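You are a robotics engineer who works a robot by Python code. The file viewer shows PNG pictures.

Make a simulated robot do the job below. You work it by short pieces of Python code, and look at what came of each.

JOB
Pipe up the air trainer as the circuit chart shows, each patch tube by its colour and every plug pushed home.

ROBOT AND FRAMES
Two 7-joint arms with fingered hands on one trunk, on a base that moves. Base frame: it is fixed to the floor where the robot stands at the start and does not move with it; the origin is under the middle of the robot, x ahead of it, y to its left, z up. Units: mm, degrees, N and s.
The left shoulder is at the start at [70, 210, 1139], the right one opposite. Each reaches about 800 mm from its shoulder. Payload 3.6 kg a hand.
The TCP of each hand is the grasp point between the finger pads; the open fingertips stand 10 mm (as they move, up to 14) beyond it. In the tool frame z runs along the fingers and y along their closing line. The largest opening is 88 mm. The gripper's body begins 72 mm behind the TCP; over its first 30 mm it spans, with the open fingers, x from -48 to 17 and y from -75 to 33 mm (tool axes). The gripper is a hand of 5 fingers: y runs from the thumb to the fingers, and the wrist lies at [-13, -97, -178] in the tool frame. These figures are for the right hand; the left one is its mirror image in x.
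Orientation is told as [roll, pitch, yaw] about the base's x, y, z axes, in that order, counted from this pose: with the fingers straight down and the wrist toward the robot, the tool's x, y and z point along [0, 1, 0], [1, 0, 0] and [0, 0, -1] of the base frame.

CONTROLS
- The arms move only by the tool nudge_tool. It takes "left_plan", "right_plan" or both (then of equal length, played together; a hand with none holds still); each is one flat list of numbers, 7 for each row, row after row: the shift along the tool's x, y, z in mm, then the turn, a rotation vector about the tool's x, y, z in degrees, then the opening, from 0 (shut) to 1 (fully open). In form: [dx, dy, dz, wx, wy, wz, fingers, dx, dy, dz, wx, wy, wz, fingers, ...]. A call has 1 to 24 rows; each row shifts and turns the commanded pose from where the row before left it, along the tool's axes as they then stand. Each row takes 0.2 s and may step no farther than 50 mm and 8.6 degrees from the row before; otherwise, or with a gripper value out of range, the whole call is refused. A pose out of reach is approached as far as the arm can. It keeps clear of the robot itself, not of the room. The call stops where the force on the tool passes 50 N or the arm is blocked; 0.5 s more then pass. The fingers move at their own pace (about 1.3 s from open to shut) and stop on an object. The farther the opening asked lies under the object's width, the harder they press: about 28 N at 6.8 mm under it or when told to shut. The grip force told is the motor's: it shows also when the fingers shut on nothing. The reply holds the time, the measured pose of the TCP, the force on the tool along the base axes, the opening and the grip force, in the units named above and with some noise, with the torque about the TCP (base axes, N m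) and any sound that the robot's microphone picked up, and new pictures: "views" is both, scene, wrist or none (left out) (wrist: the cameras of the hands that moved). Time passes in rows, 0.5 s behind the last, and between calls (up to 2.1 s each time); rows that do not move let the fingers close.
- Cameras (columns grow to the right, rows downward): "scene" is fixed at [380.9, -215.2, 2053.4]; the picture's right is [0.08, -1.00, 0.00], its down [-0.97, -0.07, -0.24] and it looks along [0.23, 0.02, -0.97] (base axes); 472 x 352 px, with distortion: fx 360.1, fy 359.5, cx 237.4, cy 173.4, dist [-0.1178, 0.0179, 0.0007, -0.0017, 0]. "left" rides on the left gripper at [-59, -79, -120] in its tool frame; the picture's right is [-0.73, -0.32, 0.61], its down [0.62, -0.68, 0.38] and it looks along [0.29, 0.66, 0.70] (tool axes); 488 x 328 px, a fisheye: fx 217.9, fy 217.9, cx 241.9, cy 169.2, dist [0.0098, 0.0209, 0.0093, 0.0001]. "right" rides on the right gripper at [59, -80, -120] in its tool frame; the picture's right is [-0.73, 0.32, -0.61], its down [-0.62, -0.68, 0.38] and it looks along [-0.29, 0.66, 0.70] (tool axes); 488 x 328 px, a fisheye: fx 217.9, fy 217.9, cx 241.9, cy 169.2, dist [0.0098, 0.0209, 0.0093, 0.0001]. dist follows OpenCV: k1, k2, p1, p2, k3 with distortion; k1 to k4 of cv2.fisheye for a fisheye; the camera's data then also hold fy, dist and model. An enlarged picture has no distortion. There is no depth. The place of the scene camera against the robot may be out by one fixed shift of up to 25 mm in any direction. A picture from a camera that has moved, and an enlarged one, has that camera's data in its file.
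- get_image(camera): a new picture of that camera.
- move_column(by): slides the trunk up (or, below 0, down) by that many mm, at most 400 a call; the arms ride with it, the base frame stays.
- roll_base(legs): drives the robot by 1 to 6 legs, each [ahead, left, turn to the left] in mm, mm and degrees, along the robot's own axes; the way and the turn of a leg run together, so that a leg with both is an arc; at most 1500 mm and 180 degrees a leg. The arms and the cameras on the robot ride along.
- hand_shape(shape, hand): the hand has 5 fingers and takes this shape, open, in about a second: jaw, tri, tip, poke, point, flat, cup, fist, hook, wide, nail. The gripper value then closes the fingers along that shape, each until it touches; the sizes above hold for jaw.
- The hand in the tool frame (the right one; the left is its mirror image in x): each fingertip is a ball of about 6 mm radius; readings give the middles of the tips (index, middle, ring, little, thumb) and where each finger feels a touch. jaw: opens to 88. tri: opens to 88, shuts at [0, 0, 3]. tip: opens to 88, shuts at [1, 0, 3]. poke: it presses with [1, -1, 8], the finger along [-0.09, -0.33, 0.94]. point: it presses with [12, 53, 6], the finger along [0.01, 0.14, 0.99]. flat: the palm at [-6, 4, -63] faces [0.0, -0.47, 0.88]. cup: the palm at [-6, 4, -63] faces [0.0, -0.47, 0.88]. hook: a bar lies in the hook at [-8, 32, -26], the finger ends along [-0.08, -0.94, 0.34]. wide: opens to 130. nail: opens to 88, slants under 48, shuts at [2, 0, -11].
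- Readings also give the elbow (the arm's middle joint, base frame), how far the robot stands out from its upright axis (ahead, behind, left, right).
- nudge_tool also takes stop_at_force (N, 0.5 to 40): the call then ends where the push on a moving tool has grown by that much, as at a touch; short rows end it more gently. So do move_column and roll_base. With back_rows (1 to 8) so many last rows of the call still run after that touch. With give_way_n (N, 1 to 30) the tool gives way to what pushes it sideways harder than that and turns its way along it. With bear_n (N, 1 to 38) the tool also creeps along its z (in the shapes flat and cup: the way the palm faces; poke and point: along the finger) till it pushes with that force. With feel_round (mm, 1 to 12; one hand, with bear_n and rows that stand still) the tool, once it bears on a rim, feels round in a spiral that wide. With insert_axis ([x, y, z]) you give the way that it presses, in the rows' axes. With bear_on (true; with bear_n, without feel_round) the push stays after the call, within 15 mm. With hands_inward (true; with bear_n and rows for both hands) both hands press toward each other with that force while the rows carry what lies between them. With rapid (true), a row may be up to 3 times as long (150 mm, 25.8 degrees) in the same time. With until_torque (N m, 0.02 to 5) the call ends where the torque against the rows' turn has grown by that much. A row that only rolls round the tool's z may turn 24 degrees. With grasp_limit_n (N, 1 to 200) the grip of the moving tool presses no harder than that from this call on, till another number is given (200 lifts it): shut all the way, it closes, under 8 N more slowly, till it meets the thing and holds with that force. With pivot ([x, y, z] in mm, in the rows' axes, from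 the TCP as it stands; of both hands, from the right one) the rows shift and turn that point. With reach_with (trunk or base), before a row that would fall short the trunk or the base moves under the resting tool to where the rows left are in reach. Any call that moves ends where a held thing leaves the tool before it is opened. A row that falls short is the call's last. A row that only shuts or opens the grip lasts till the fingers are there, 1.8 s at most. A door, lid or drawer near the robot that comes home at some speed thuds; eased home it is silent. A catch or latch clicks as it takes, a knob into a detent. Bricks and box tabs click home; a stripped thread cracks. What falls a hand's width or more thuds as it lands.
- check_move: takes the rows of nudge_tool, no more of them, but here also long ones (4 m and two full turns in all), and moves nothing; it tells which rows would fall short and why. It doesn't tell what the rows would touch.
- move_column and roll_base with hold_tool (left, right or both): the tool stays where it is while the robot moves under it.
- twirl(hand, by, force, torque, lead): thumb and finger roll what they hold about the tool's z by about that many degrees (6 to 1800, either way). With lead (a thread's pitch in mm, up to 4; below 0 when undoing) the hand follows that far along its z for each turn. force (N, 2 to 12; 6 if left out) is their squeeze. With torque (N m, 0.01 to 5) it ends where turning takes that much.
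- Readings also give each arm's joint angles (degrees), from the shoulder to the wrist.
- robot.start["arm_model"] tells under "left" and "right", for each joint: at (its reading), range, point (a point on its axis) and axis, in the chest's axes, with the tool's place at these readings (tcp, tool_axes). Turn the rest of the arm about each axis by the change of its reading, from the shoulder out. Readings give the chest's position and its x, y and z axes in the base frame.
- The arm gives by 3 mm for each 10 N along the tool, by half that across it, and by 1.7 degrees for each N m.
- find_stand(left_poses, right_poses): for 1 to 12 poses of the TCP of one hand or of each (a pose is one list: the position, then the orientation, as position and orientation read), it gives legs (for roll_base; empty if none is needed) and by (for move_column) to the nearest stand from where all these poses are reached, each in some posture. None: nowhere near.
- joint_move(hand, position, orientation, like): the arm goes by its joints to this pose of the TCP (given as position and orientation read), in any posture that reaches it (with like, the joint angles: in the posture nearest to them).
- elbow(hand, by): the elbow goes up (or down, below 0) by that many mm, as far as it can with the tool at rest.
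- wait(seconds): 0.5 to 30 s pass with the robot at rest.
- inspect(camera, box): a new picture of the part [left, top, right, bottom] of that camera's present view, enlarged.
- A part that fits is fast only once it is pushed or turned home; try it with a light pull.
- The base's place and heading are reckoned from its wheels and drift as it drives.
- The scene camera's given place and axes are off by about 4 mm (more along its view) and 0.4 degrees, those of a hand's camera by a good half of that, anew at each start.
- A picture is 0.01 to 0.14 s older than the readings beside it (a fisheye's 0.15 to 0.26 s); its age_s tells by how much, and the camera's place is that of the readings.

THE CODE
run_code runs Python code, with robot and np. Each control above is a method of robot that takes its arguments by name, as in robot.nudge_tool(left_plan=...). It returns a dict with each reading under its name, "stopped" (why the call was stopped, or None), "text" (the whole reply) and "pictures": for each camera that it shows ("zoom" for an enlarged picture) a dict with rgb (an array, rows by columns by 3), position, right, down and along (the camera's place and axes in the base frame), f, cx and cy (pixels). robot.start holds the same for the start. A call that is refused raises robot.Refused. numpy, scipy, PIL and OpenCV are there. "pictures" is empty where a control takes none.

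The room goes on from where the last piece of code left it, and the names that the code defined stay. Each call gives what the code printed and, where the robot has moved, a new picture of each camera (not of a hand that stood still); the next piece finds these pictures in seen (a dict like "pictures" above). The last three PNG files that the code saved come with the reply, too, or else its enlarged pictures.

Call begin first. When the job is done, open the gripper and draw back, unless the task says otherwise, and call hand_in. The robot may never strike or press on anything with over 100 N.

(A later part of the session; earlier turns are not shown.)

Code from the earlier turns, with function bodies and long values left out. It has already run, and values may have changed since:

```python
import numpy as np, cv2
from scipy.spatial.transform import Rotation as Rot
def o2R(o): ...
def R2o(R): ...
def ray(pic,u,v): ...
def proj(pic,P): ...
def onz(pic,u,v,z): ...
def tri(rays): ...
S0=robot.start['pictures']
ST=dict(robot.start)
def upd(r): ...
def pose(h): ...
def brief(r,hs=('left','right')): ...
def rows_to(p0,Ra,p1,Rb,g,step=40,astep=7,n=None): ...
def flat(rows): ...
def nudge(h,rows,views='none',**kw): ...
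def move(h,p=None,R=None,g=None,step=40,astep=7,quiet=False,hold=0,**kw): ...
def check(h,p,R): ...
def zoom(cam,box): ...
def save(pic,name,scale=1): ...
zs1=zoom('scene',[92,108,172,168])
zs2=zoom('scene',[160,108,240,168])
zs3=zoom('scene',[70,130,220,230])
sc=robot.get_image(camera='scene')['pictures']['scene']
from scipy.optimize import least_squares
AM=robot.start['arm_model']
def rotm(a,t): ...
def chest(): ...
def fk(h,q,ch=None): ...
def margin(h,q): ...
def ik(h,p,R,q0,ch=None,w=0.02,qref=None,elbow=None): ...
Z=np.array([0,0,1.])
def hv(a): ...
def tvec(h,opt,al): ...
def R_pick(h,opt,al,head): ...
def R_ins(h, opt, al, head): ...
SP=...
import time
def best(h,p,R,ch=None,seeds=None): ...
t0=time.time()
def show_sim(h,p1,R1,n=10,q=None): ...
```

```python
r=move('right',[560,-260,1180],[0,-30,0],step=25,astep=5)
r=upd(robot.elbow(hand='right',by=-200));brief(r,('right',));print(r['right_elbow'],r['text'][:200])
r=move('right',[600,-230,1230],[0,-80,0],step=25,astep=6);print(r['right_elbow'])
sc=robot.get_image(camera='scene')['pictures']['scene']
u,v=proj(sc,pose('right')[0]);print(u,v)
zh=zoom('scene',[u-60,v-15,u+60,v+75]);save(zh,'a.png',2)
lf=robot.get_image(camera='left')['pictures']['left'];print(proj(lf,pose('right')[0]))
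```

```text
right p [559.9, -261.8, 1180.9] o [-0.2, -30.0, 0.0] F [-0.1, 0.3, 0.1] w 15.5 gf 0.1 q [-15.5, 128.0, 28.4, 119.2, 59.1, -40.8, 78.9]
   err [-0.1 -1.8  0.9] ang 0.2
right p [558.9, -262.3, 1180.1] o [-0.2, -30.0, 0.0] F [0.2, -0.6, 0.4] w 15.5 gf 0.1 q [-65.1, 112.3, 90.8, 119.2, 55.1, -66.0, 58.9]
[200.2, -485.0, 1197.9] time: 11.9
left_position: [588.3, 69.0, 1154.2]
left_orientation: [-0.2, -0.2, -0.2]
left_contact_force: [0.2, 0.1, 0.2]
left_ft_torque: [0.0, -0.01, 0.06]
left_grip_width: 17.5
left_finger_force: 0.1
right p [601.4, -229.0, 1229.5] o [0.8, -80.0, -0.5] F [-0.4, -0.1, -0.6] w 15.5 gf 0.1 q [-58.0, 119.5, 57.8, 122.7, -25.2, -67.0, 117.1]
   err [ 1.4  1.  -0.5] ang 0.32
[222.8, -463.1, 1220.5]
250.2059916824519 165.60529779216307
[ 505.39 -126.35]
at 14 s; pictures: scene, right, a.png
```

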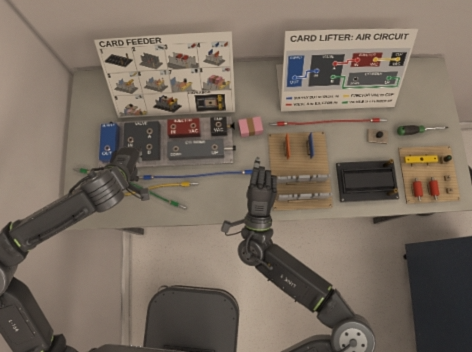

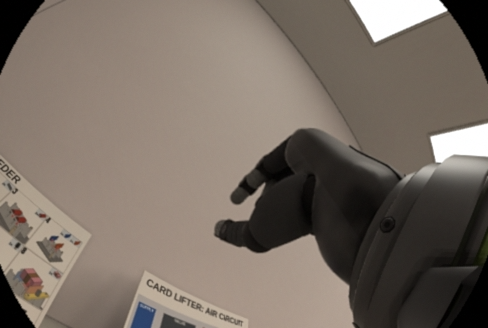

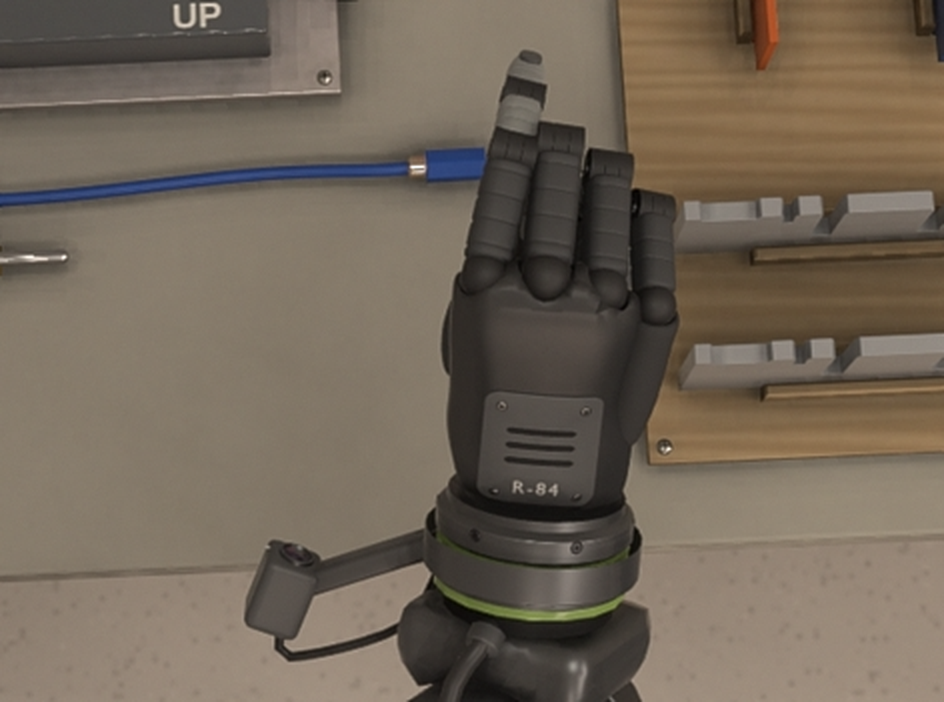

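```python
def unit(a): a=np.asarray(a,float);return a/np.linalg.norm(a)
def sp1(w,p,q):
    p=p-w*(w@p);q=q-w*(w@q);return np.arctan2(w@np.cross(p,q),p@q)
def dec3(a,b,c,R):
    # R=Rot(a,t1)Rot(b,t2)Rot(c,t3)
    p=c;q=R@c;ab=a@b;al=(ab*(b@p)-a@q)/(ab**2-1);be=(ab*(a@q)-b@p)/(ab**2-1);n=np.cross(a,b)
    g2=(1-al**2-be**2-2*al*be*ab)/(n@n)
    if g2<0: return []
    out=[]
    for g in(np.sqrt(g2),-np.sqrt(g2)):
        zz=al*a+be*b+g*n;t2=sp1(b,p,zz);t1=sp1(a,zz,q)
        R3=(rotm(a,t1)@rotm(b,t2)).T@R;t3=sp1(c,b,R3@b);out.append(np.degrees([t1,t2,t3]))
    return out
def wrap(a): return (a+180)%360-180
def ikall(h,p,R,ch=None,dpsi=10):
    m=AM[h];cp,cR=chest() if ch is None else ch
    ax=[unit(a) for a in m['axis']];P=np.array(m['point']);at=np.array(m['at']);T0=np.array(m['tool_axes']).T
    pc=cR.T@(np.array(p,float)-cp);Rc=cR.T@R@np.linalg.inv(T0)
    W=pc+Rc@(P[5]-np.array(m['tcp']));S=P[1];d=np.linalg.norm(W-S)
    ts=np.radians(np.arange(2,144.1,2)-at[3])
    if ('tab',h) not in AM: AM[('tab',h)]=np.array([np.linalg.norm(P[3]+rotm(ax[3],t)@(P[5]-P[3])-S) for t in ts])
    tab=AM[('tab',h)];i0=tab.argmax()
    if d>tab[i0] or d<tab[-1]: return []
    t4=np.interp(d,tab[i0:][::-1],ts[i0:][::-1]);R4=rotm(ax[3],t4)
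    w0=unit(P[3]+R4@(P[5]-P[3])-S);w1=unit(W-S);n=np.cross(w0,w1)
    Ra=rotm(n,np.arctan2(np.linalg.norm(n),w0@w1))
    out=[]
    for psi in np.arange(0,360,dpsi):
        Rs=rotm(w1,np.radians(psi))@Ra
        el=cp+cR@(S+Rs@(P[3]-S))
        for a in dec3(ax[0],ax[1],ax[2],Rs):
            qa=wrap(a+at[:3])
            if margin(h,np.r_[qa,70,0,0,0]).min()<0: continue
            for b in dec3(ax[4],ax[5],ax[6],(Rs@R4).T@Rc):
                q=np.r_[qa,np.degrees(t4)+at[3],wrap(b+at[4:])]
                mg=margin(h,q).min()
                if mg>=0: out.append((mg,q,el,cp+cR@W))
    return out
def wallgap(P): return (410+0.108*P[0])-P[1]
def bestq(h,p,R,ch=None,gap=95,zmin=930):
    s=[a for a in ikall(h,p,R,ch) if wallgap(a[2])>gap and (a[2][2]>zmin or a[2][0]<380)]
    return max(s,key=lambda a:a[0]) if s else None
def mkch(x,y,z,hd): return (np.array([x,y,z],float),rotm(Z,np.radians(hd)))
SK={k:onz(pc,(u-.5)/2,(v-.5)/2,897) for k,(pc,u,v) in SP.items()}
AL=53
tasks=[('right','pk blueL',[636,117,848],R_pick('right','C',AL,95)),('right','pk yelL',[565,215,848],R_pick('right','C',AL,100)),('right','pk grnL',[642,350,848],R_pick('right','C',AL,85)),('right','pk redL',[867,-335,848],R_pick('right','C',AL,97)),
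('left','pk blueR',[680,-226,848],R_pick('left','C',AL,-85)),('left','pk yelR',[622,-17,848],R_pick('left','C',AL,-85)),('left','pk grnR',[552,12,848],R_pick('left','C',AL,-107))]
for h in('right','left'):
    for k in('OUT','A','CUP'):
        tasks.append((h,'in '+k,SK[k],R_ins(h,'C',AL,186+(15 if h=='right' else 0))))
t0=time.time()
print([t[0][0]+' '+t[1] for t in tasks])
for c in [(150,0,1138,6),(200,0,1138,6),(250,0,1138,6),(200,0,1200,6),(250,0,1200,6),(200,-80,1180,6),(250,-80,1180,6),(220,0,1180,20),(220,-60,1180,20),(220,40,1180,-5)]:
    ch=mkch(*c);res=[bestq(h,p,R,ch) for h,n,p,R in tasks]
    print(c,[('--' if b is None else int(b[0])) for b in res])
print(time.time()-t0)
```

```text
['r pk blueL', 'r pk yelL', 'r pk grnL', 'r pk redL', 'l pk blueR', 'l pk yelR', 'l pk grnR', 'r in OUT', 'r in A', 'r in CUP', 'l in OUT', 'l in A', 'l in CUP']
(150, 0, 1138, 6) [33, 28, 2, '--', 11, 30, 10, 25, 44, 48, 12, 37, 15]
(200, 0, 1138, 6) [26, 20, 4, 28, 14, 20, 11, 28, 49, 51, 4, 4, 22]
(250, 0, 1138, 6) [18, 11, 3, 34, 14, 12, 4, 29, 41, 41, 4, 0, 26]
(200, 0, 1200, 6) [30, 22, 2, '--', 12, 28, 21, 26, 47, 53, 13, 38, 20]
(250, 0, 1200, 6) [21, 17, 3, 35, 15, 19, 13, 28, 47, 48, 14, 32, 25]
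(200, -80, 1180, 6) [28, 18, '--', 38, 27, 21, 16, 10, 34, 58, 25, 46, 35]
(250, -80, 1180, 6) [19, 13, '--', 44, 22, 12, 8, 12, 37, 45, 18, 34, 40]
(220, 0, 1180, 20) [17, 14, 15, 34, '--', 31, 16, 43, 38, 42, 17, 36, 2]
(220, -60, 1180, 20) [16, 13, 7, 38, 10, 28, 22, 35, 45, 41, 20, 47, 14]
(220, 40, 1180, -5) [31, 23, '--', '--', 18, 14, 10, 21, 40, 48, 8, '--', 31]
4.93394923210144
at 14 s; pictures: none, as the robot has not moved
```

```python
r=upd(robot.move_column(by=60));brief(r)
r=upd(robot.roll_base(legs=[[0,-50,0],[190,0,6]]));print(r['text'])
```

```text
left p [587.2, 70.4, 1213.0] o [-0.1, -0.1, -0.2] F [-0.1, -1.2, 1.3] w 17.5 gf 0.1 q [129.0, 24.3, -110.5, 85.9, 93.3, -70.3, 60.8]
right p [600.3, -227.7, 1289.1] o [0.7, -80.1, -0.7] F [0.6, -0.3, 0.0] w 15.5 gf 0.1 q [-57.3, 119.8, 57.2, 122.8, -24.9, -67.2, 117.3]
time: 18.3
left_position: [772.1, 90.4, 1213.9]
left_orientation: [-0.2, 0.1, 5.8]
left_contact_force: [0.0, 0.2, 0.3]
left_ft_torque: [-0.03, -0.02, -0.03]
left_grip_width: 17.5
left_finger_force: 0.1
left_shape: nail
left_fingertips: [[-2.1, 14.9, -10.1], [6.9, -3.3, -39.5], [20.7, -5.8, -46.7], [30.5, -7.4, -51.5], [-1.9, -15.0, -11.2]]
left_joint angles: [129.0, 24.2, -110.4, 85.8, 93.4, -70.3, 60.7]
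left_elbow: [461.0, 300.5, 1372.8]
right_position: [815.5, -206.3, 1287.1]
right_orientation: [0.6, -79.9, 5.3]
right_contact_force: [0.2, 1.3, -0.3]
right_ft_torque: [0.03, -0.04, 0.01]
right_grip_width: 15.5
right_finger_force: 0.1
right_shape: tip
right_fingertips: [[0.2, 14.0, 2.9], [-7.1, -2.3, -39.9], [-21.4, -6.7, -46.5], [-30.8, -6.7, -51.9], [0.3, -15.4, 3.3]]
right_joint angles: [-57.3, 119.8, 57.2, 122.7, -24.9, -67.1, 117.3]
right_elbow: [463.4, -479.1, 1279.0]
trunk travel left (down, up): [-733.0, 207.0]
robot x, y, heading: [195.4, -39.4, 5.7]
stands out: [641.0, 267.0, 385.0, 539.0]
chest position: [197.1, -40.3, 1197.1]
chest axes: [[0.9949, 0.1011, -0.0043], [-0.1011, 0.9949, 0.0008], [0.0043, -0.0003, 1.0]]
stops so far: 1
at 18 s; pictures: scene, right, left
```

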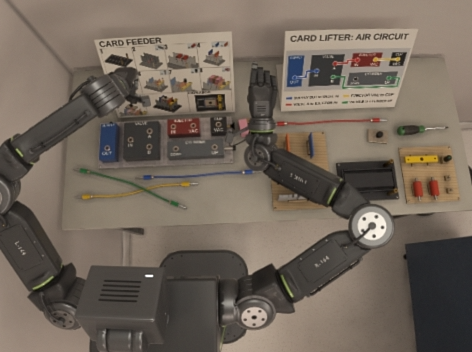

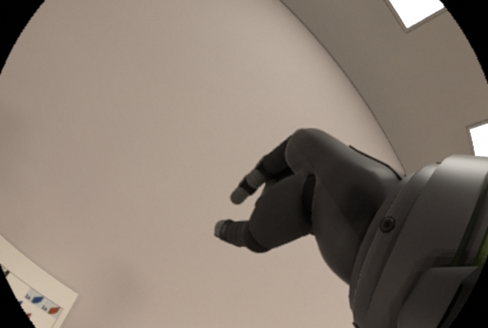

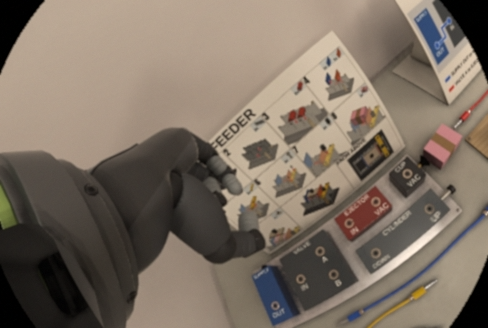

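```python
zs4=zoom('scene',[66,150,146,210]);zs5=zoom('scene',[130,156,210,216]);zs6=zoom('scene',[200,110,290,180])
save(zs4,'a.png',2);save(zs5,'b.png',2)
zl1=zoom('left',[240,150,470,328]);save(zl1,'c.png',2)
print({k:v for k,v in zl1.items() if k!='rgb'},zl1['rgb'].shape)
```

```text
{'position': array([ 701.1,   24.1, 1333.5]), 'right': array([-0.25, -0.76, -0.61]), 'down': array([-0.74,  0.55, -0.38]), 'along': array([ 0.63,  0.35, -0.7 ]), 'f': 214.3, 'cx': 28.3, 'cy': 28.3, 'age_s': 0.235} (488, 488, 3)
at 18 s; pictures: a.png, b.png, c.png
```

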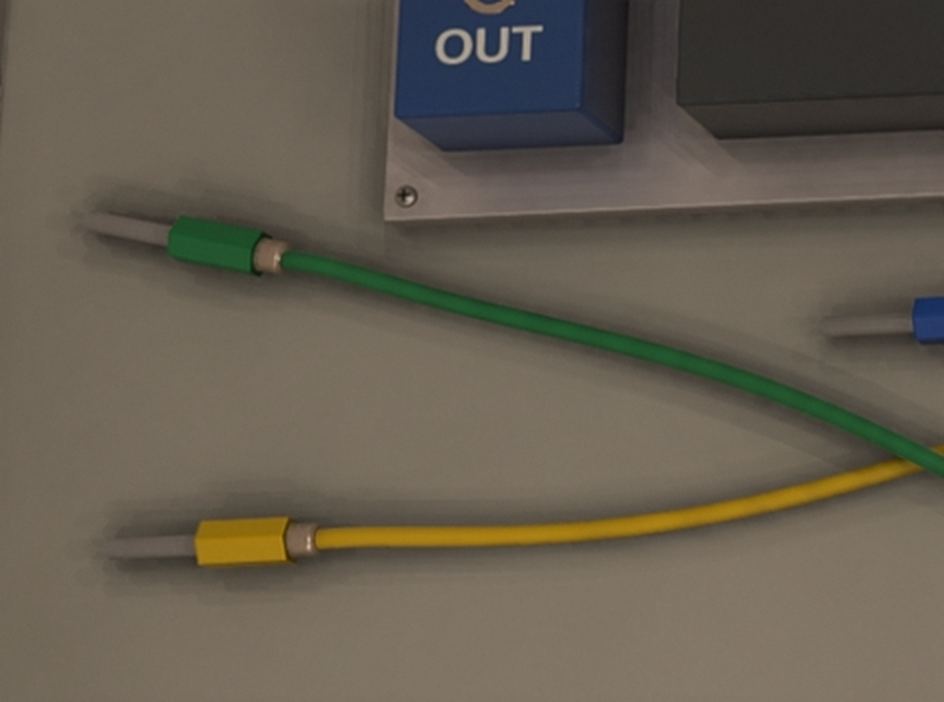

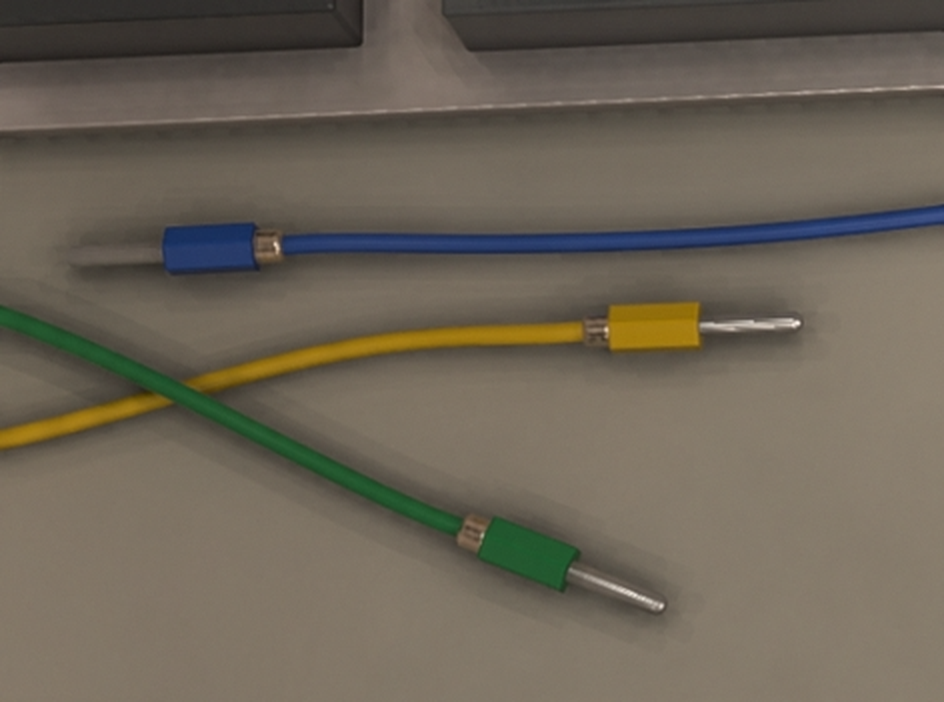

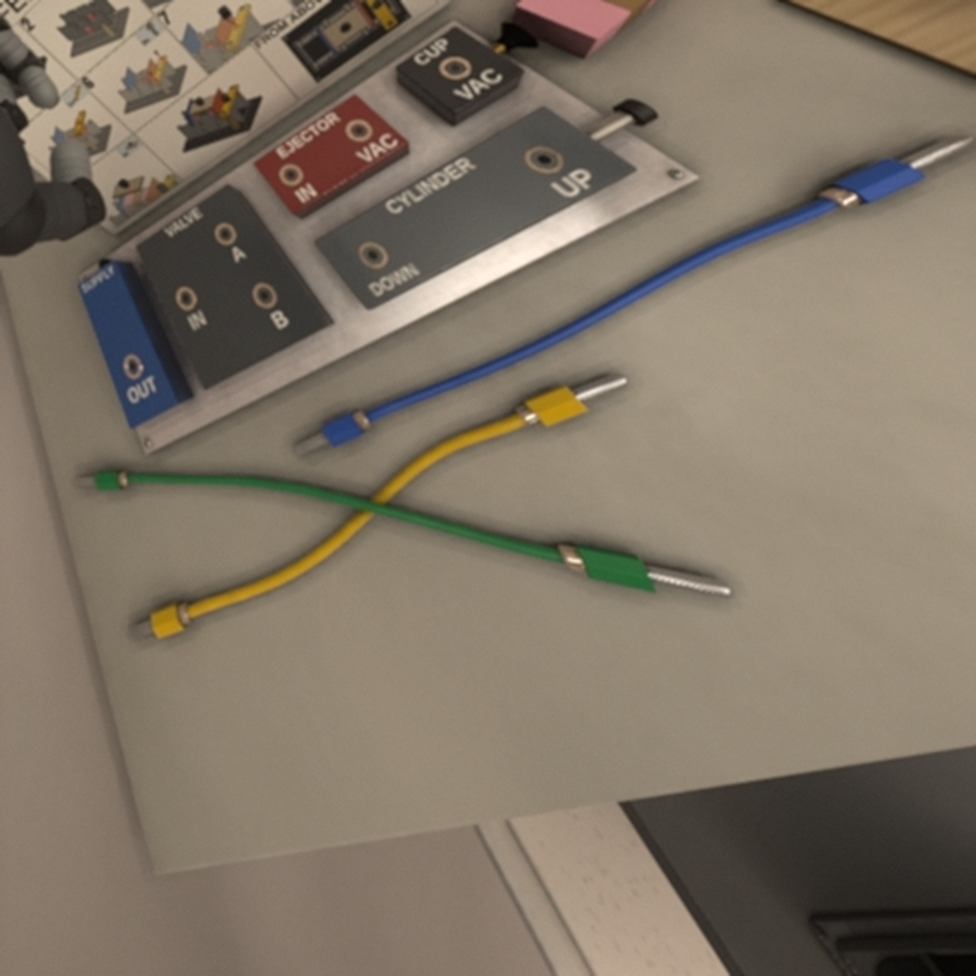

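```python
def campose(h):
    p,R=pose(h);s=1 if h=='right' else -1
    base=S0[h];p0=np.array(robot.start[h+'_position']);Ra=o2R(robot.start[h+'_orientation'])
    M=R@Ra.T
    d=dict(base);d.pop('rgb')
    d['position']=p+M@(base['position']-p0)
    for k in('right','down','along'): d[k]=M@base[k]
    return d
def look(cam,P,size=80,minbox=None):
    c=S0['scene'] if cam=='scene' else campose(cam)
    P=np.array(P,float)
    u,v=proj(c,P);dist=np.linalg.norm(P-c['position'])
    hw=max(size/dist*c['f']/2,(minbox or 50)/2)
    W,H=(472,352) if cam=='scene' else (488,328)
    hh=hw*(352/472 if cam=='scene' else 1)
    b=[max(0,u-hw),max(0,v-hh),min(W,u+hw),min(H,v+hh)]
    pic=zoom(cam,b);pic['cam']=cam
    if cam!='scene': pic['tool']=pose(cam)
    return pic
def projN(pic,P):
    d=P-pic['position'];z=d@pic['along']
    return np.stack([pic['f']*(d@pic['right'])/z+pic['cx'],pic['f']*(d@pic['down'])/z+pic['cy']],-1)
def rect(pic,C,size=40,res=0.25,e1=(0,-1,0),e2=(-1,0,0)):
    sz=np.array([size,size] if np.isscalar(size) else size);n=(sz/res).astype(int)
    a=(np.arange(n[0])-(n[0]-1)/2)*res;b=(np.arange(n[1])-(n[1]-1)/2)*res
    P=np.array(C,float)+a[None,:,None]*np.array(e1)+b[:,None,None]*np.array(e2)
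    uv=projN(pic,P).astype(np.float32)
    return cv2.remap(np.asarray(pic['rgb'],np.uint8),uv[...,0],uv[...,1],cv2.INTER_CUBIC),P
def findsock(pic,C,size=70):
    im,P=rect(pic,C,size,0.25);g=im.astype(np.float32)[...,1]
    a=(np.arange(85)-42)*0.25;rr=np.hypot(a[:,None],a[None])
    T=np.where(rr<3,-1.,0)+np.where((rr>6.3)&(rr<9),1.,0)+np.where((rr>3.3)&(rr<4.3),.4,0)
    m=cv2.matchTemplate(g,cv2.GaussianBlur(T.astype(np.float32),(0,0),1.5),cv2.TM_CCOEFF_NORMED)
    j,i=np.unravel_index(m.argmax(),m.shape);Q=P[j+42,i+42]
    crop=im[j:j+85,i:i+85].copy()
    return projN(pic,Q),float(m.max()),crop,Q
OBS=[]
def sockobs(cam,names,guess,size=70,fov=110,thr=0.55):
    crops=[]
    for k in names:
        try: pic=look(cam,guess[k],fov)
        except Exception as e: print(k,'no view',e);continue
        uv,s,crop,Q=findsock(pic,guess[k],size)
        print(cam,k,'score %.2f'%s,Q-guess[k])
        crops.append(crop)
        if s>thr: OBS.append(dict(k=k,cam=cam,ray=ray(pic,*uv),tool=pic.get('tool'),t=ST['time']))
    return np.hstack(crops)
G={k:v-[0,0,12] for k,v in SK.items()}
c1=sockobs('scene',G,G);c2=sockobs('left',G,G,size=80,fov=130)
save(np.vstack([c1,c2]),'a.png',1.5)
for k in G:
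    rs=[o['ray'] for o in OBS if o['k']==k]
    if len(rs)>1: print(k,tri(rs))
```

```text
scene OUT score 0.90 [3.38 4.62 0.  ]
scene IN score 0.88 [3.62 3.88 0.  ]
scene A score 0.88 [4.12 3.38 0.  ]
scene B score 0.88 [3.38 3.12 0.  ]
scene EIN score 0.85 [4.12 2.38 0.  ]
scene VAC score 0.85 [4.38 1.62 0.  ]
scene CUP score 0.80 [4.62 0.88 0.  ]
scene DOWN score 0.87 [3.62 2.12 0.  ]
scene UP score 0.90 [3.62 1.12 0.  ]
left OUT score 0.88 [ 3.62 23.88  0.  ]
left IN score 0.90 [ 4.12 23.12  0.  ]
left A score 0.90 [ 4.38 22.62  0.  ]
left B score 0.90 [ 4.38 22.38  0.  ]
left EIN score 0.87 [ 4.88 21.88  0.  ]
left VAC score 0.88 [ 4.88 21.88  0.  ]
left CUP score 0.85 [ 4.88 21.62  0.  ]
left DOWN score 0.90 [ 4.38 21.62  0.  ]
left UP score 0.88 [ 4.62 21.38  0.  ]
OUT (array([715.36, 254.63, 917.  ]), [7.25, 7.25])
IN (array([749.97, 182.97, 911.58]), [8.61, 8.61])
A (array([796.87, 135.51, 867.38]), [9.21, 9.21])
B (array([738.31, 127.63, 870.53]), [9.16, 9.16])
EIN (array([841.25,  63.42, 797.58]), [5.96, 5.96])
VAC (array([846.57, -15.08, 810.57]), [3.85, 3.85])
CUP (array([ 852.11, -110.1 ,  829.36]), [2.38, 2.38])
DOWN (array([742.58,  36.64, 841.77]), [7.66, 7.66])
UP (array([ 759.98, -103.48,  839.99]), [4.63, 4.63])
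at 18 s; pictures: a.png
```

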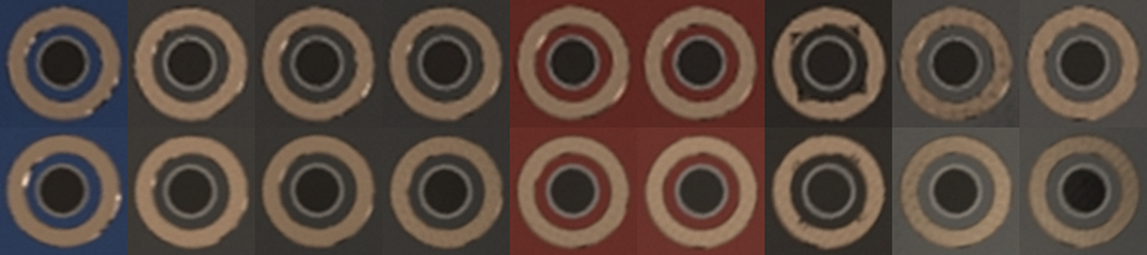

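```python
def jsim(h,q1,n=8):
    q0=np.array(ST[h+'_joint angles'],float)
    for i in range(n+1):
        q=q0+(q1-q0)*i/n;p,R,pts=fk(h,q)
        print(i,'tcp',p.round(0),'elb',pts[3].round(0),'gap %.0f'%wallgap(pts[3]),'wr',pts[5].round(0))
pv=np.array([680,-60,1020.]);Rv=R_pick('right','C',AL,95)
b=bestq('right',pv,Rv,zmin=1020);print(b);jsim('right',b[1])
pl=np.array([640,200,1150.])
for o in([0,0,0],[0,0,-30],[-30,0,-30],[-30,-20,-30]):
    s=ikall('left',pl,o2R(o));s=[a for a in s if wallgap(a[2])>110]
    print(o,[(int(a[0]),a[2].round(0)) for a in s][::2])
```

```text
(np.float64(16.437140496082137), array([ 109.94,   52.  , -121.79,  127.56,   41.56,  -35.42,  117.65]), array([ 508.08, -446.87, 1253.44]), array([ 593.68, -185.04, 1154.49]))
0 tcp [ 811. -205. 1290.] elb [ 465. -479. 1277.] gap 939 wr [ 622. -238. 1225.]
1 tcp [ 811. -314. 1268.] elb [ 408. -511. 1285.] gap 965 wr [ 612. -309. 1230.]
2 tcp [ 795. -394. 1221.] elb [ 362. -533. 1261.] gap 982 wr [ 595. -362. 1216.]
3 tcp [ 782. -413. 1155.] elb [ 343. -544. 1218.] gap 991 wr [ 584. -381. 1187.]
4 tcp [ 779. -362. 1094.] elb [ 354. -541. 1174.] gap 990 wr [ 586. -364. 1157.]
5 tcp [ 774. -263. 1060.] elb [ 392. -527. 1148.] gap 979 wr [ 596. -317. 1140.]
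6 tcp [ 751. -156. 1048.] elb [ 441. -503. 1152.] gap 961 wr [ 601. -259. 1139.]
7 tcp [ 712.  -79. 1038.] elb [ 486. -476. 1189.] gap 938 wr [ 598. -209. 1146.]
8 tcp [ 680.  -60. 1020.] elb [ 508. -447. 1253.] gap 912 wr [ 594. -185. 1154.]
[0, 0, 0] []
[0, 0, -30] []
[-30, 0, -30] []
[-30, -20, -30] []
at 18 s; pictures: none, as the robot has not moved
```

```python
def jmove(h,p,R,like=None):
    kw={} if like is None else {'like':[float(x) for x in like]}
    r=upd(robot.joint_move(hand=h,position=[float(x) for x in p],orientation=[float(x) for x in R2o(R)],**kw))
    brief(r,(h,));print('   elbow',r[h+'_elbow'],'wallgap %.0f'%wallgap(r[h+'_elbow']));return r
jmove('right',pv,Rv,b[1])
robot.wait(seconds=0.5)
G={k:v+[4.3,22,0] for k,v in G.items()}
c=campose('right')
print({k:proj(c,v).round(0) for k,v in G.items()})
```

```text
right p [679.8, -62.0, 1020.2] o [36.9, 0.1, 5.0] F [1.2, -0.3, 0.0] w 15.5 gf 0.0 q [105.3, 53.6, -116.2, 127.9, 43.6, -38.1, 113.4]
   elbow [503.9, -449.5, 1240.5] wallgap 914
{'OUT': array([ 87., 161.]), 'IN': array([122., 162.]), 'A': array([158., 160.]), 'B': array([141., 183.]), 'EIN': array([202., 166.]), 'VAC': array([240., 176.]), 'CUP': array([292., 190.]), 'DOWN': array([185., 205.]), 'UP': array([273., 231.])}
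at 24 s; pictures: scene, right
```

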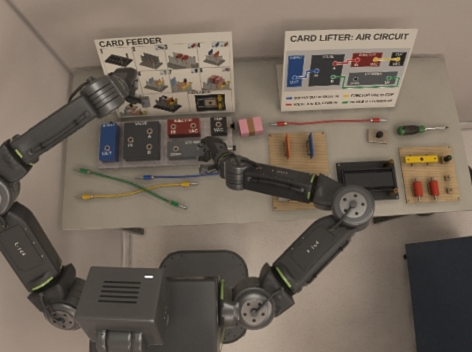

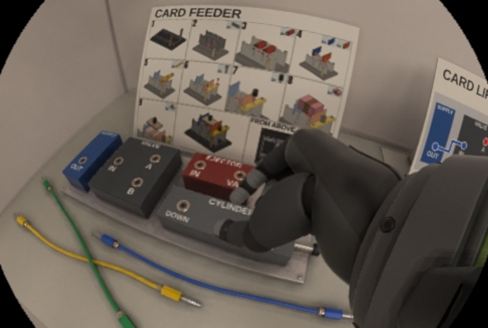

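```python
upd(robot.wait(seconds=0.5))
cs=[sockobs('right',['OUT','IN','A','B','EIN','DOWN'],G,size=60,fov=90)]
def showtri():
    for k in G:
        rs=[o['ray'] for o in OBS if o['k']==k and o['cam']!='scene']
        if len(rs)>1: print(k,tri(rs))
showtri()
save(cs[0],'a.png',1.5)
```

```text
right OUT score 0.78 [-5.12 11.12  0.  ]
right IN score 0.80 [-3.88  8.38  0.  ]
right A score 0.76 [-2.38  6.38  0.  ]
right B score 0.76 [-4.38  5.62  0.  ]
right EIN score 0.74 [-1.62  3.12  0.  ]
right DOWN score 0.75 [-4.38  2.12  0.  ]
OUT (array([716.79, 278.87, 890.62]), [3.84, 3.84])
IN (array([752.36, 202.57, 889.5 ]), [3.42, 3.42])
A (array([789.07, 140.97, 888.8 ]), [2.72, 2.72])
B (array([732.94, 134.66, 887.36]), [3.28, 3.28])
EIN (array([812.78,  61.4 , 886.27]), [1.9, 1.9])
DOWN (array([733.03,  42.86, 883.53]), [2.49, 2.49])
at 24 s; pictures: scene, a.png
```

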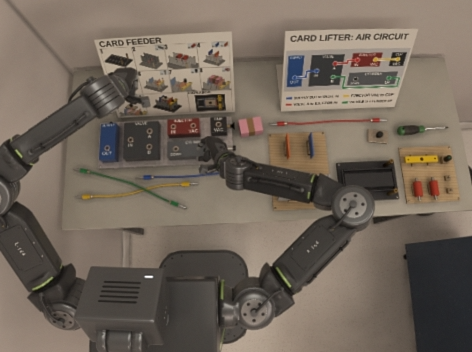

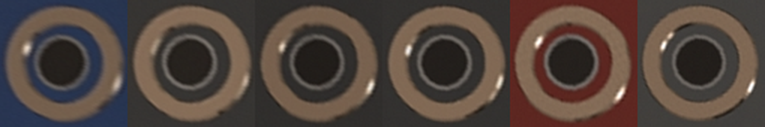

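```python
def visible(h,P):
    c=campose(h);u,v=proj(c,P)
    if not(25<u<463 and 20<v<308) or np.hypot(u-242,v-169)>235: return False
    if (P-c['position'])@c['along']<0: return False
    uu=u if h=='right' else 484-u
    poly=np.array([[200,215],[222,175],[275,125],[305,112],[365,140],[488,140],[488,328],[335,328],[310,262],[245,268],[205,245]],np.float32)
    return cv2.pointPolygonTest(poly,(float(uu),float(v)),False)<0
def survey(h,size=50,fov=80):
    upd(robot.wait(seconds=0.5))
    ks=[k for k in G if visible(h,G[k])]
    return sockobs(h,ks,G,size=size,fov=fov) if ks else None
move('right',[720,60,990],Rv,step=25);print(ST['right_elbow']);survey('right')
move('right',[780,-150,1020],R_pick('right','C',70,95),step=25);print(ST['right_elbow']);survey('right')
show_sim('right',[780,-100,1010],R_ins('right','C',AL,200),6)
```

```text
right p [719.6, 60.7, 990.1] o [37.2, 0.1, 5.2] F [0.3, -0.4, -0.4] w 15.5 gf 0.0 q [96.5, 29.0, -110.3, 109.0, 39.6, -41.4, 122.4]
   err [-0.4  0.7  0.1] ang 0.3
[575.0, -337.7, 1214.3]
right OUT score 0.78 [-6.12  7.62  0.  ]
right IN score 0.76 [-4.38  4.12  0.  ]
right A score 0.71 [-2.62  1.62  0.  ]
right B score 0.72 [-5.12  0.88  0.  ]
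right p [781.7, -151.4, 1020.5] o [20.1, 0.0, 4.8] F [0.3, -0.9, -0.4] w 15.5 gf 0.0 q [113.4, 51.6, -122.4, 106.7, 72.2, -38.2, 73.9]
   err [ 1.7 -1.4  0.5] ang 0.22
[507.4, -444.6, 1263.3]
right A score 0.76 [-5.12  9.12  0.  ]
right B score 0.75 [-7.38  8.12  0.  ]
right EIN score 0.75 [-4.38  5.88  0.  ]
right VAC score 0.70 [-3.88  3.38  0.  ]
right CUP score 0.73 [-3.38  0.12  0.  ]
right DOWN score 0.72 [-7.12  4.62  0.  ]
right UP score 0.76 [-6.12  0.12  0.  ]
1 e0.0 m23 [ 113.   51. -124.  108.   62.  -32.   64.] elb [ 506. -445. 1263.] wr [ 680. -227. 1173.]
2 e0.0 m21 [ 113.   51. -126.  110.   52.  -25.   54.] elb [ 505. -446. 1261.] wr [ 672. -227. 1161.]
3 e0.0 m19 [ 113.   51. -128.  111.   42.  -18.   44.] elb [ 506. -445. 1260.] wr [ 669. -229. 1150.]
4 e0.0 m16 [ 113.   50. -131.  110.   33.  -10.   34.] elb [ 508. -442. 1262.] wr [ 671. -232. 1140.]
5 e0.0 m14 [ 114.   49. -133.  108.   24.   -1.   25.] elb [ 512. -437. 1264.] wr [ 677. -235. 1132.]
6 e0.0 m12 [ 114.   47. -135.  106.   15.    7.   16.] elb [ 517. -430. 1267.] wr [ 687. -237. 1127.]
at 29 s; pictures: scene, right, 078_zoom.png, 079_zoom.png, 080_zoom.png
```

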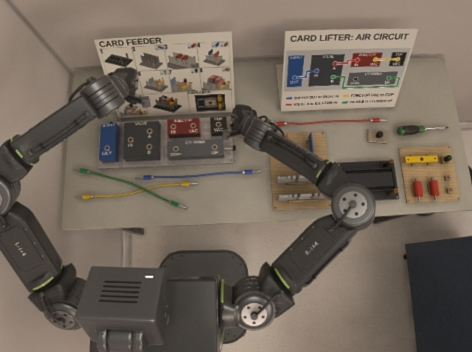

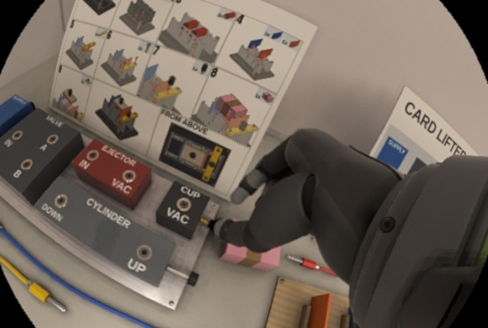

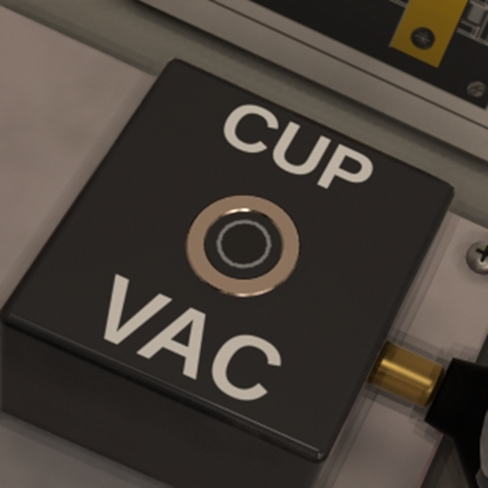

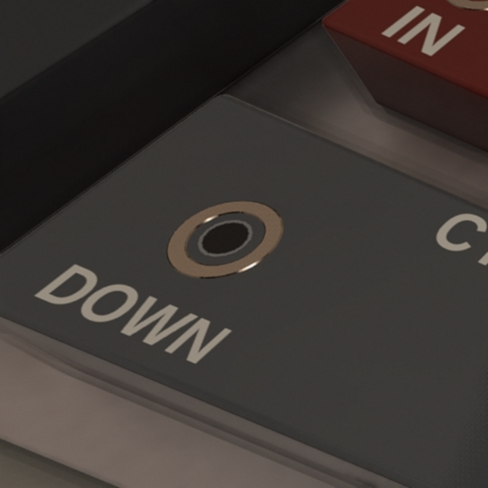

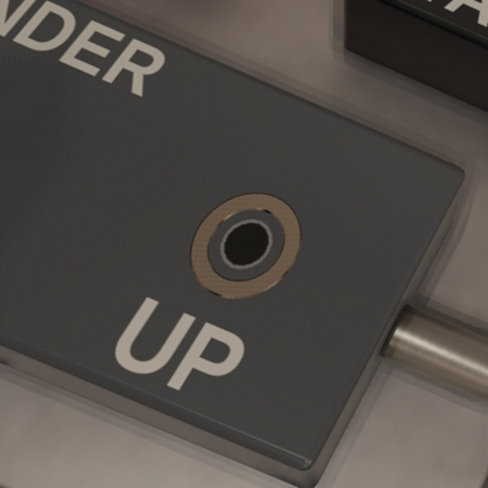

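```python
r=upd(robot.elbow(hand='right',by=-100));print(ST['right_elbow'],ST['right_joint angles'])
move('right',[780,-100,1010],R_ins('right','C',AL,200),step=25,astep=6);print(ST['right_elbow']);c1=survey('right')
move('right',[760,60,985],R_ins('right','C',AL,200),step=25,astep=6);print(ST['right_elbow']);c2=survey('right')
move('right',[730,200,975],R_ins('right','C',AL,205),step=25,astep=6);print(ST['right_elbow']);c3=survey('right')
save(np.hstack([c for c in(c1,c2,c3) if c is not None]),'a.png')
```

```text
[501.2, -460.0, 1166.7] [79.5, 55.5, -78.4, 106.8, 64.3, -58.2, 63.4]
right p [776.9, -100.0, 1009.7] o [-53.3, -0.1, 110.1] F [-0.3, -0.1, 0.7] w 15.5 gf 0.0 q [86.0, 56.4, -97.6, 106.7, 102.3, -19.7, -85.7]
   err [-3.1  0.  -0.3] ang 0.33
[499.5, -459.6, 1181.9]
right OUT score 0.10 [-14.38 -10.88   0.  ]
right IN score 0.13 [ 2.62 -0.88  0.  ]
right A score 0.14 [-6.12 12.88  0.  ]
right B score 0.11 [-7.38 12.38  0.  ]
right EIN score 0.25 [-14.38  13.12   0.  ]
right VAC score 0.26 [-1.12  7.62  0.  ]
right CUP score 0.54 [ 8.38 12.88  0.  ]
right DOWN score 0.20 [ 7.38 14.38  0.  ]
right UP score 0.55 [-0.12 12.38  0.  ]
right p [762.7, 60.8, 986.3] o [-52.9, -0.1, 110.1] F [-0.4, 0.3, -0.3] w 15.5 gf 0.1 q [78.3, 31.4, -91.7, 100.6, 53.1, -25.7, -36.4]
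   err [2.7 0.8 1.3] ang 0.17
[565.8, -348.7, 1142.1]
right OUT score 0.13 [-2.88 14.38  0.  ]
right IN score 0.19 [ 2.62 12.12  0.  ]
right A score 0.23 [-11.88   8.88   0.  ]
right B score 0.20 [11.12  8.12  0.  ]
right EIN score 0.52 [10.62 11.62  0.  ]
right VAC score 0.47 [11.12  4.38  0.  ]
right DOWN score 0.53 [1.62 8.88 0.  ]
right p [728.3, 199.5, 971.4] o [-52.8, 0.2, 114.5] F [-0.5, -0.3, 0.5] w 15.5 gf 0.1 q [75.4, 8.7, -91.3, 85.5, 46.2, -28.4, -31.6]
   err [-1.7 -0.5 -3.6] ang 0.57
[581.0, -229.4, 1121.9]
right OUT score 0.24 [-8.88 12.12  0.  ]
right IN score 0.50 [ 7.12 13.62  0.  ]
right A score 0.47 [12.62  5.88  0.  ]
right B score 0.47 [4.88 4.38 0.  ]
at 41 s; pictures: scene, right, a.png
```

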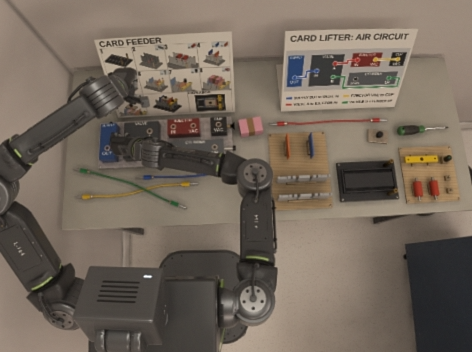

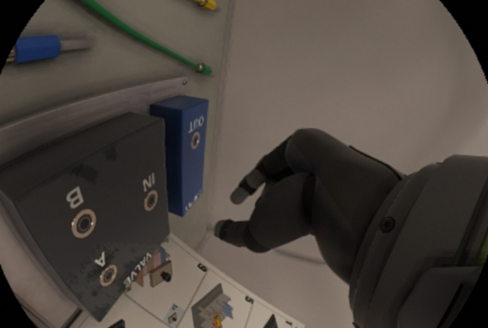

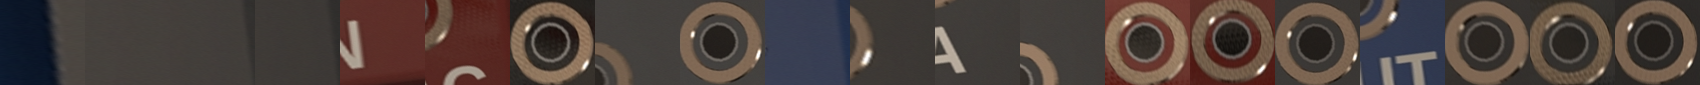

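```python
OBS=[o for o in OBS if o['t']<30]
for k in G:
    rs=[o['ray'] for o in OBS if o['k']==k and o['cam']=='right']
    if len(rs)>1: print(k,tri(rs))
for k in G:
    o=[o['ray'] for o in OBS if o['k']==k and o['cam']=='right'][-1]
    G[k]=o[0]+o[1]*(893-o[0][2])/o[1][2]
print(G)
c3=survey('right',size=60)
move('right',[760,60,985],R_ins('right','C',AL,200),step=25,astep=6);c2=survey('right',size=60)
move('right',[780,-100,1010],R_ins('right','C',AL,200),step=25,astep=6);c1=survey('right',size=60)
save(np.hstack([c for c in(c3,c2,c1) if c is not None]),'a.png')
```

```text
OUT (array([711.88, 275.01, 895.06]), [0.11, 0.11])
IN (array([746.23, 197.18, 896.14]), [0.28, 0.28])
A (array([782.84, 136.64, 895.61]), [0.57, 0.39, 0.65])
B (array([726.89, 129.6 , 895.48]), [0.45, 0.34, 0.56])
EIN (array([805.68,  58.65, 893.95]), [0.43, 0.43])
DOWN (array([726.66,  39.81, 893.42]), [0.38, 0.38])
{'OUT': array([712.6 , 277.19, 893.  ]), 'IN': array([747.95, 199.49, 893.  ]), 'A': array([784.26, 140.08, 893.  ]), 'B': array([727.6 , 132.68, 893.  ]), 'EIN': array([806.32,  59.89, 893.  ]), 'VAC': array([814.85,  -8.77, 893.  ]), 'CUP': array([825.61, -95.59, 893.  ]), 'DOWN': array([726.86,  40.54, 893.  ]), 'UP': array([743.29, -90.4 , 893.  ])}
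right OUT score 0.65 [4.88 8.12 0.  ]
right IN score 0.76 [6.62 5.88 0.  ]
right A score 0.69 [8.12 0.88 0.  ]
right B score 0.73 [6.12 0.62 0.  ]
right p [761.1, 59.3, 984.7] o [-53.0, 0.1, 110.2] F [-0.2, 1.0, -0.5] w 15.5 gf 0.1 q [78.5, 31.8, -92.5, 101.0, 52.4, -25.1, -35.8]
   err [ 1.1 -0.7 -0.3] ang 0.22
right OUT score 0.55 [ 2.88 12.12  0.  ]
right IN score 0.58 [3.88 9.62 0.  ]
right A score 0.69 [4.88 5.12 0.  ]
right B score 0.74 [3.62 5.12 0.  ]
right EIN score 0.76 [6.12 2.88 0.  ]
right VAC score 0.68 [6.12 1.12 0.  ]
right DOWN score 0.76 [3.62 2.38 0.  ]
right p [781.9, -99.6, 1010.4] o [-53.1, 0.0, 110.2] F [0.6, 0.1, 0.7] w 15.5 gf 0.2 q [87.7, 55.8, -99.8, 106.0, 104.5, -18.8, -87.2]
   err [1.9 0.4 0.4] ang 0.22
right OUT score 0.57 [ 1.12 18.88  0.  ]
right IN score 0.54 [ 2.12 15.88  0.  ]
right A score 0.57 [ 3.38 11.88  0.  ]
right B score 0.59 [ 2.12 12.12  0.  ]
right EIN score 0.63 [ 4.62 10.12  0.  ]
right VAC score 0.73 [5.62 8.38 0.  ]
right CUP score 0.72 [6.12 5.88 0.  ]
right DOWN score 0.75 [2.38 9.38 0.  ]
right UP score 0.71 [3.12 5.38 0.  ]
at 48 s; pictures: scene, right, a.png
```

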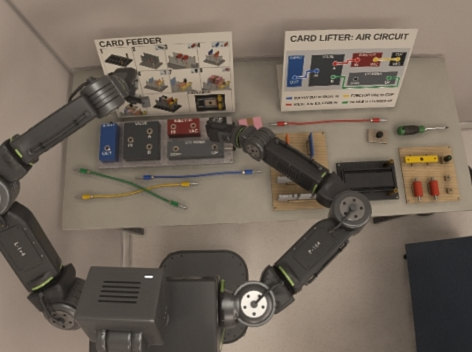

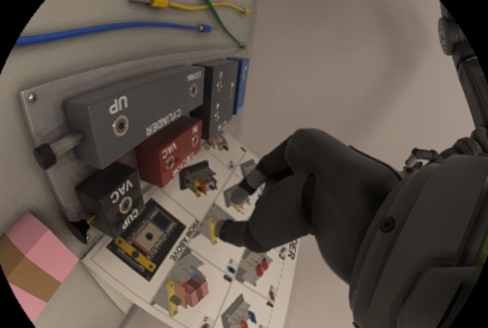

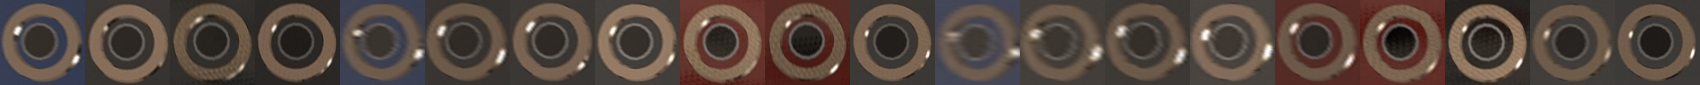

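```python
KS=list(G)
CAL={c:np.zeros(6) for c in('right','left','scene')}
def corr_ray(cam,rayy,tool,c=None):
    c=CAL[cam] if c is None else c
    o,d=rayy
    R=np.eye(3) if tool is None else tool[1]
    return o+R@c[:3],R@Rot.from_rotvec(np.radians(c[3:])).as_matrix()@R.T@d
def bundle(obs,verbose=True):
    views=sorted({(o['cam'],o['t']) for o in obs if o['cam']!='scene'})
    def unpack(x):
        P={k:np.r_[x[2*i:2*i+2],x[18]] for i,k in enumerate(KS)}
        C={c:x[19+6*i:25+6*i] for i,c in enumerate(('right','left','scene'))}
        V={v:x[37+6*i:43+6*i] for i,v in enumerate(views)}
        return P,C,V
    def f(x):
        P,C,V=unpack(x);e=[]
        for o in obs:
            c=C[o['cam']]+V.get((o['cam'],o['t']),0)
            oo,d=corr_ray(o['cam'],o['ray'],o['tool'],c);w=P[o['k']]-oo
            e.append(np.cross(w,d)/(0.15+np.linalg.norm(w)*0.0003))
        for c in('right','left'): e.append(C[c]/np.array([2.5]*3+[.35]*3))
        e.append(C['scene']/np.array([20]*3+[.6]*3))
        for v in views: e.append(V[v]/np.array([.5]*3+[.1]*3))
        return np.concatenate(e)
    x0=np.r_[np.concatenate([G[k][:2] for k in KS]),895,np.zeros(18+6*len(views))]
    s=least_squares(f,x0,loss='soft_l1');P,C,V=unpack(s.x)
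    if verbose:
        print('rms',np.sqrt(np.mean(s.fun**2)));print(P);print(C)
        for v in views: print(v,V[v])
    return P,C,V
P,C,V=bundle(OBS)
a=np.radians(6);Rr=rotm(Z,np.arctan2(*(P['DOWN']-P['UP'])[[0,1]]))
print({k:(Rr@(v-P['OUT']))[:2] for k,v in P.items()},np.degrees(np.arctan2(*(P['DOWN']-P['UP'])[[0,1]])))
```

```text
rms 0.36266366005851736
{'OUT': array([713.08, 276.54, 895.88]), 'IN': array([747.92, 199.92, 895.88]), 'A': array([783.75, 138.59, 895.88]), 'B': array([728.02, 131.6 , 895.88]), 'EIN': array([805.72,  59.37, 895.88]), 'VAC': array([814.18,  -8.25, 895.88]), 'CUP': array([824.82, -93.91, 895.88]), 'DOWN': array([727.18,  40.51, 895.88]), 'UP': array([743.33, -88.85, 895.88])}
{'right': array([2.03, 1.97, 0.89, 0.13, 0.  , 0.08]), 'left': array([ 1.11, -5.38, -6.13,  0.21, -0.11, -0.02]), 'scene': array([ 0.93, 14.82, -8.96,  0.33,  0.05,  0.22])}
('left', 18.3) [ 0.04 -0.09 -0.09  0.02 -0.01 -0.  ]
('right', 24.0) [-0.06  0.27 -0.19 -0.05 -0.02 -0.03]
('right', 26.4) [ 0.04  0.09  0.24 -0.01 -0.    0.01]
('right', 29.2) [-0.   -0.27 -0.05  0.05 -0.02 -0.02]
('right', 41.9) [ 0.11 -0.08 -0.15 -0.01  0.02  0.04]
('right', 44.4) [-0.43  0.07 -0.12 -0.01 -0.03 -0.03]
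('right', 47.5) [ 0.39 -0.01  0.39  0.04  0.06  0.05]
{'OUT': array([0., 0.]), 'IN': array([ 25.08, -80.35]), 'A': array([  53.04, -145.64]), 'B': array([  -3.13, -145.67]), 'EIN': array([  65.03, -226.97]), 'VAC': array([  65.05, -295.12]), 'CUP': array([  64.99, -381.45]), 'DOWN': array([ -15.24, -235.96]), 'UP': array([ -15.24, -366.33])} -7.115472820505086
at 48 s; pictures: none, as the robot has not moved
```

```python
G=P;CAL.update(C)
def fix(pic):
    cam=pic['cam'];c=CAL[cam];R=np.eye(3) if cam=='scene' else pic['tool'][1]
    M=R@Rot.from_rotvec(np.radians(c[3:])).as_matrix()@R.T
    q=dict(pic);q['position']=pic['position']+R@c[:3]
    for k in('right','down','along'): q[k]=M@pic[k]
    return q
def lookf(cam,P,size=80): return fix(look(cam,P,size))
zs4['cam']=zs5['cam']='scene';zl1['cam']='left';zl1['tool']=pose('left')
f4,f5,fl=fix(zs4),fix(zs5),fix(zl1)
def r2(pic,u,v,s=2): return ray(pic,(u+.5)/s-.5,(v+.5)/s-.5)
move('right',[640,40,990],R_pick('right','C',AL,97),step=25,astep=6);print(ST['right_elbow'])
upd(robot.wait(seconds=0.5))
za=lookf('right',[630,135,856],100);zb=lookf('right',[618,5,856],100)
save(za,'a.png',2);save(zb,'b.png',2)
```

```text
right p [638.2, 41.1, 989.1] o [37.2, 0.0, 6.8] F [0.2, -1.4, 0.2] w 15.5 gf 0.1 q [52.5, 33.7, -65.7, 127.0, 31.6, -70.4, 94.5]
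   err [-1.8  1.1 -0.9] ang 0.28
[520.1, -363.9, 1041.8]
at 54 s; pictures: scene, right, a.png, b.png
```

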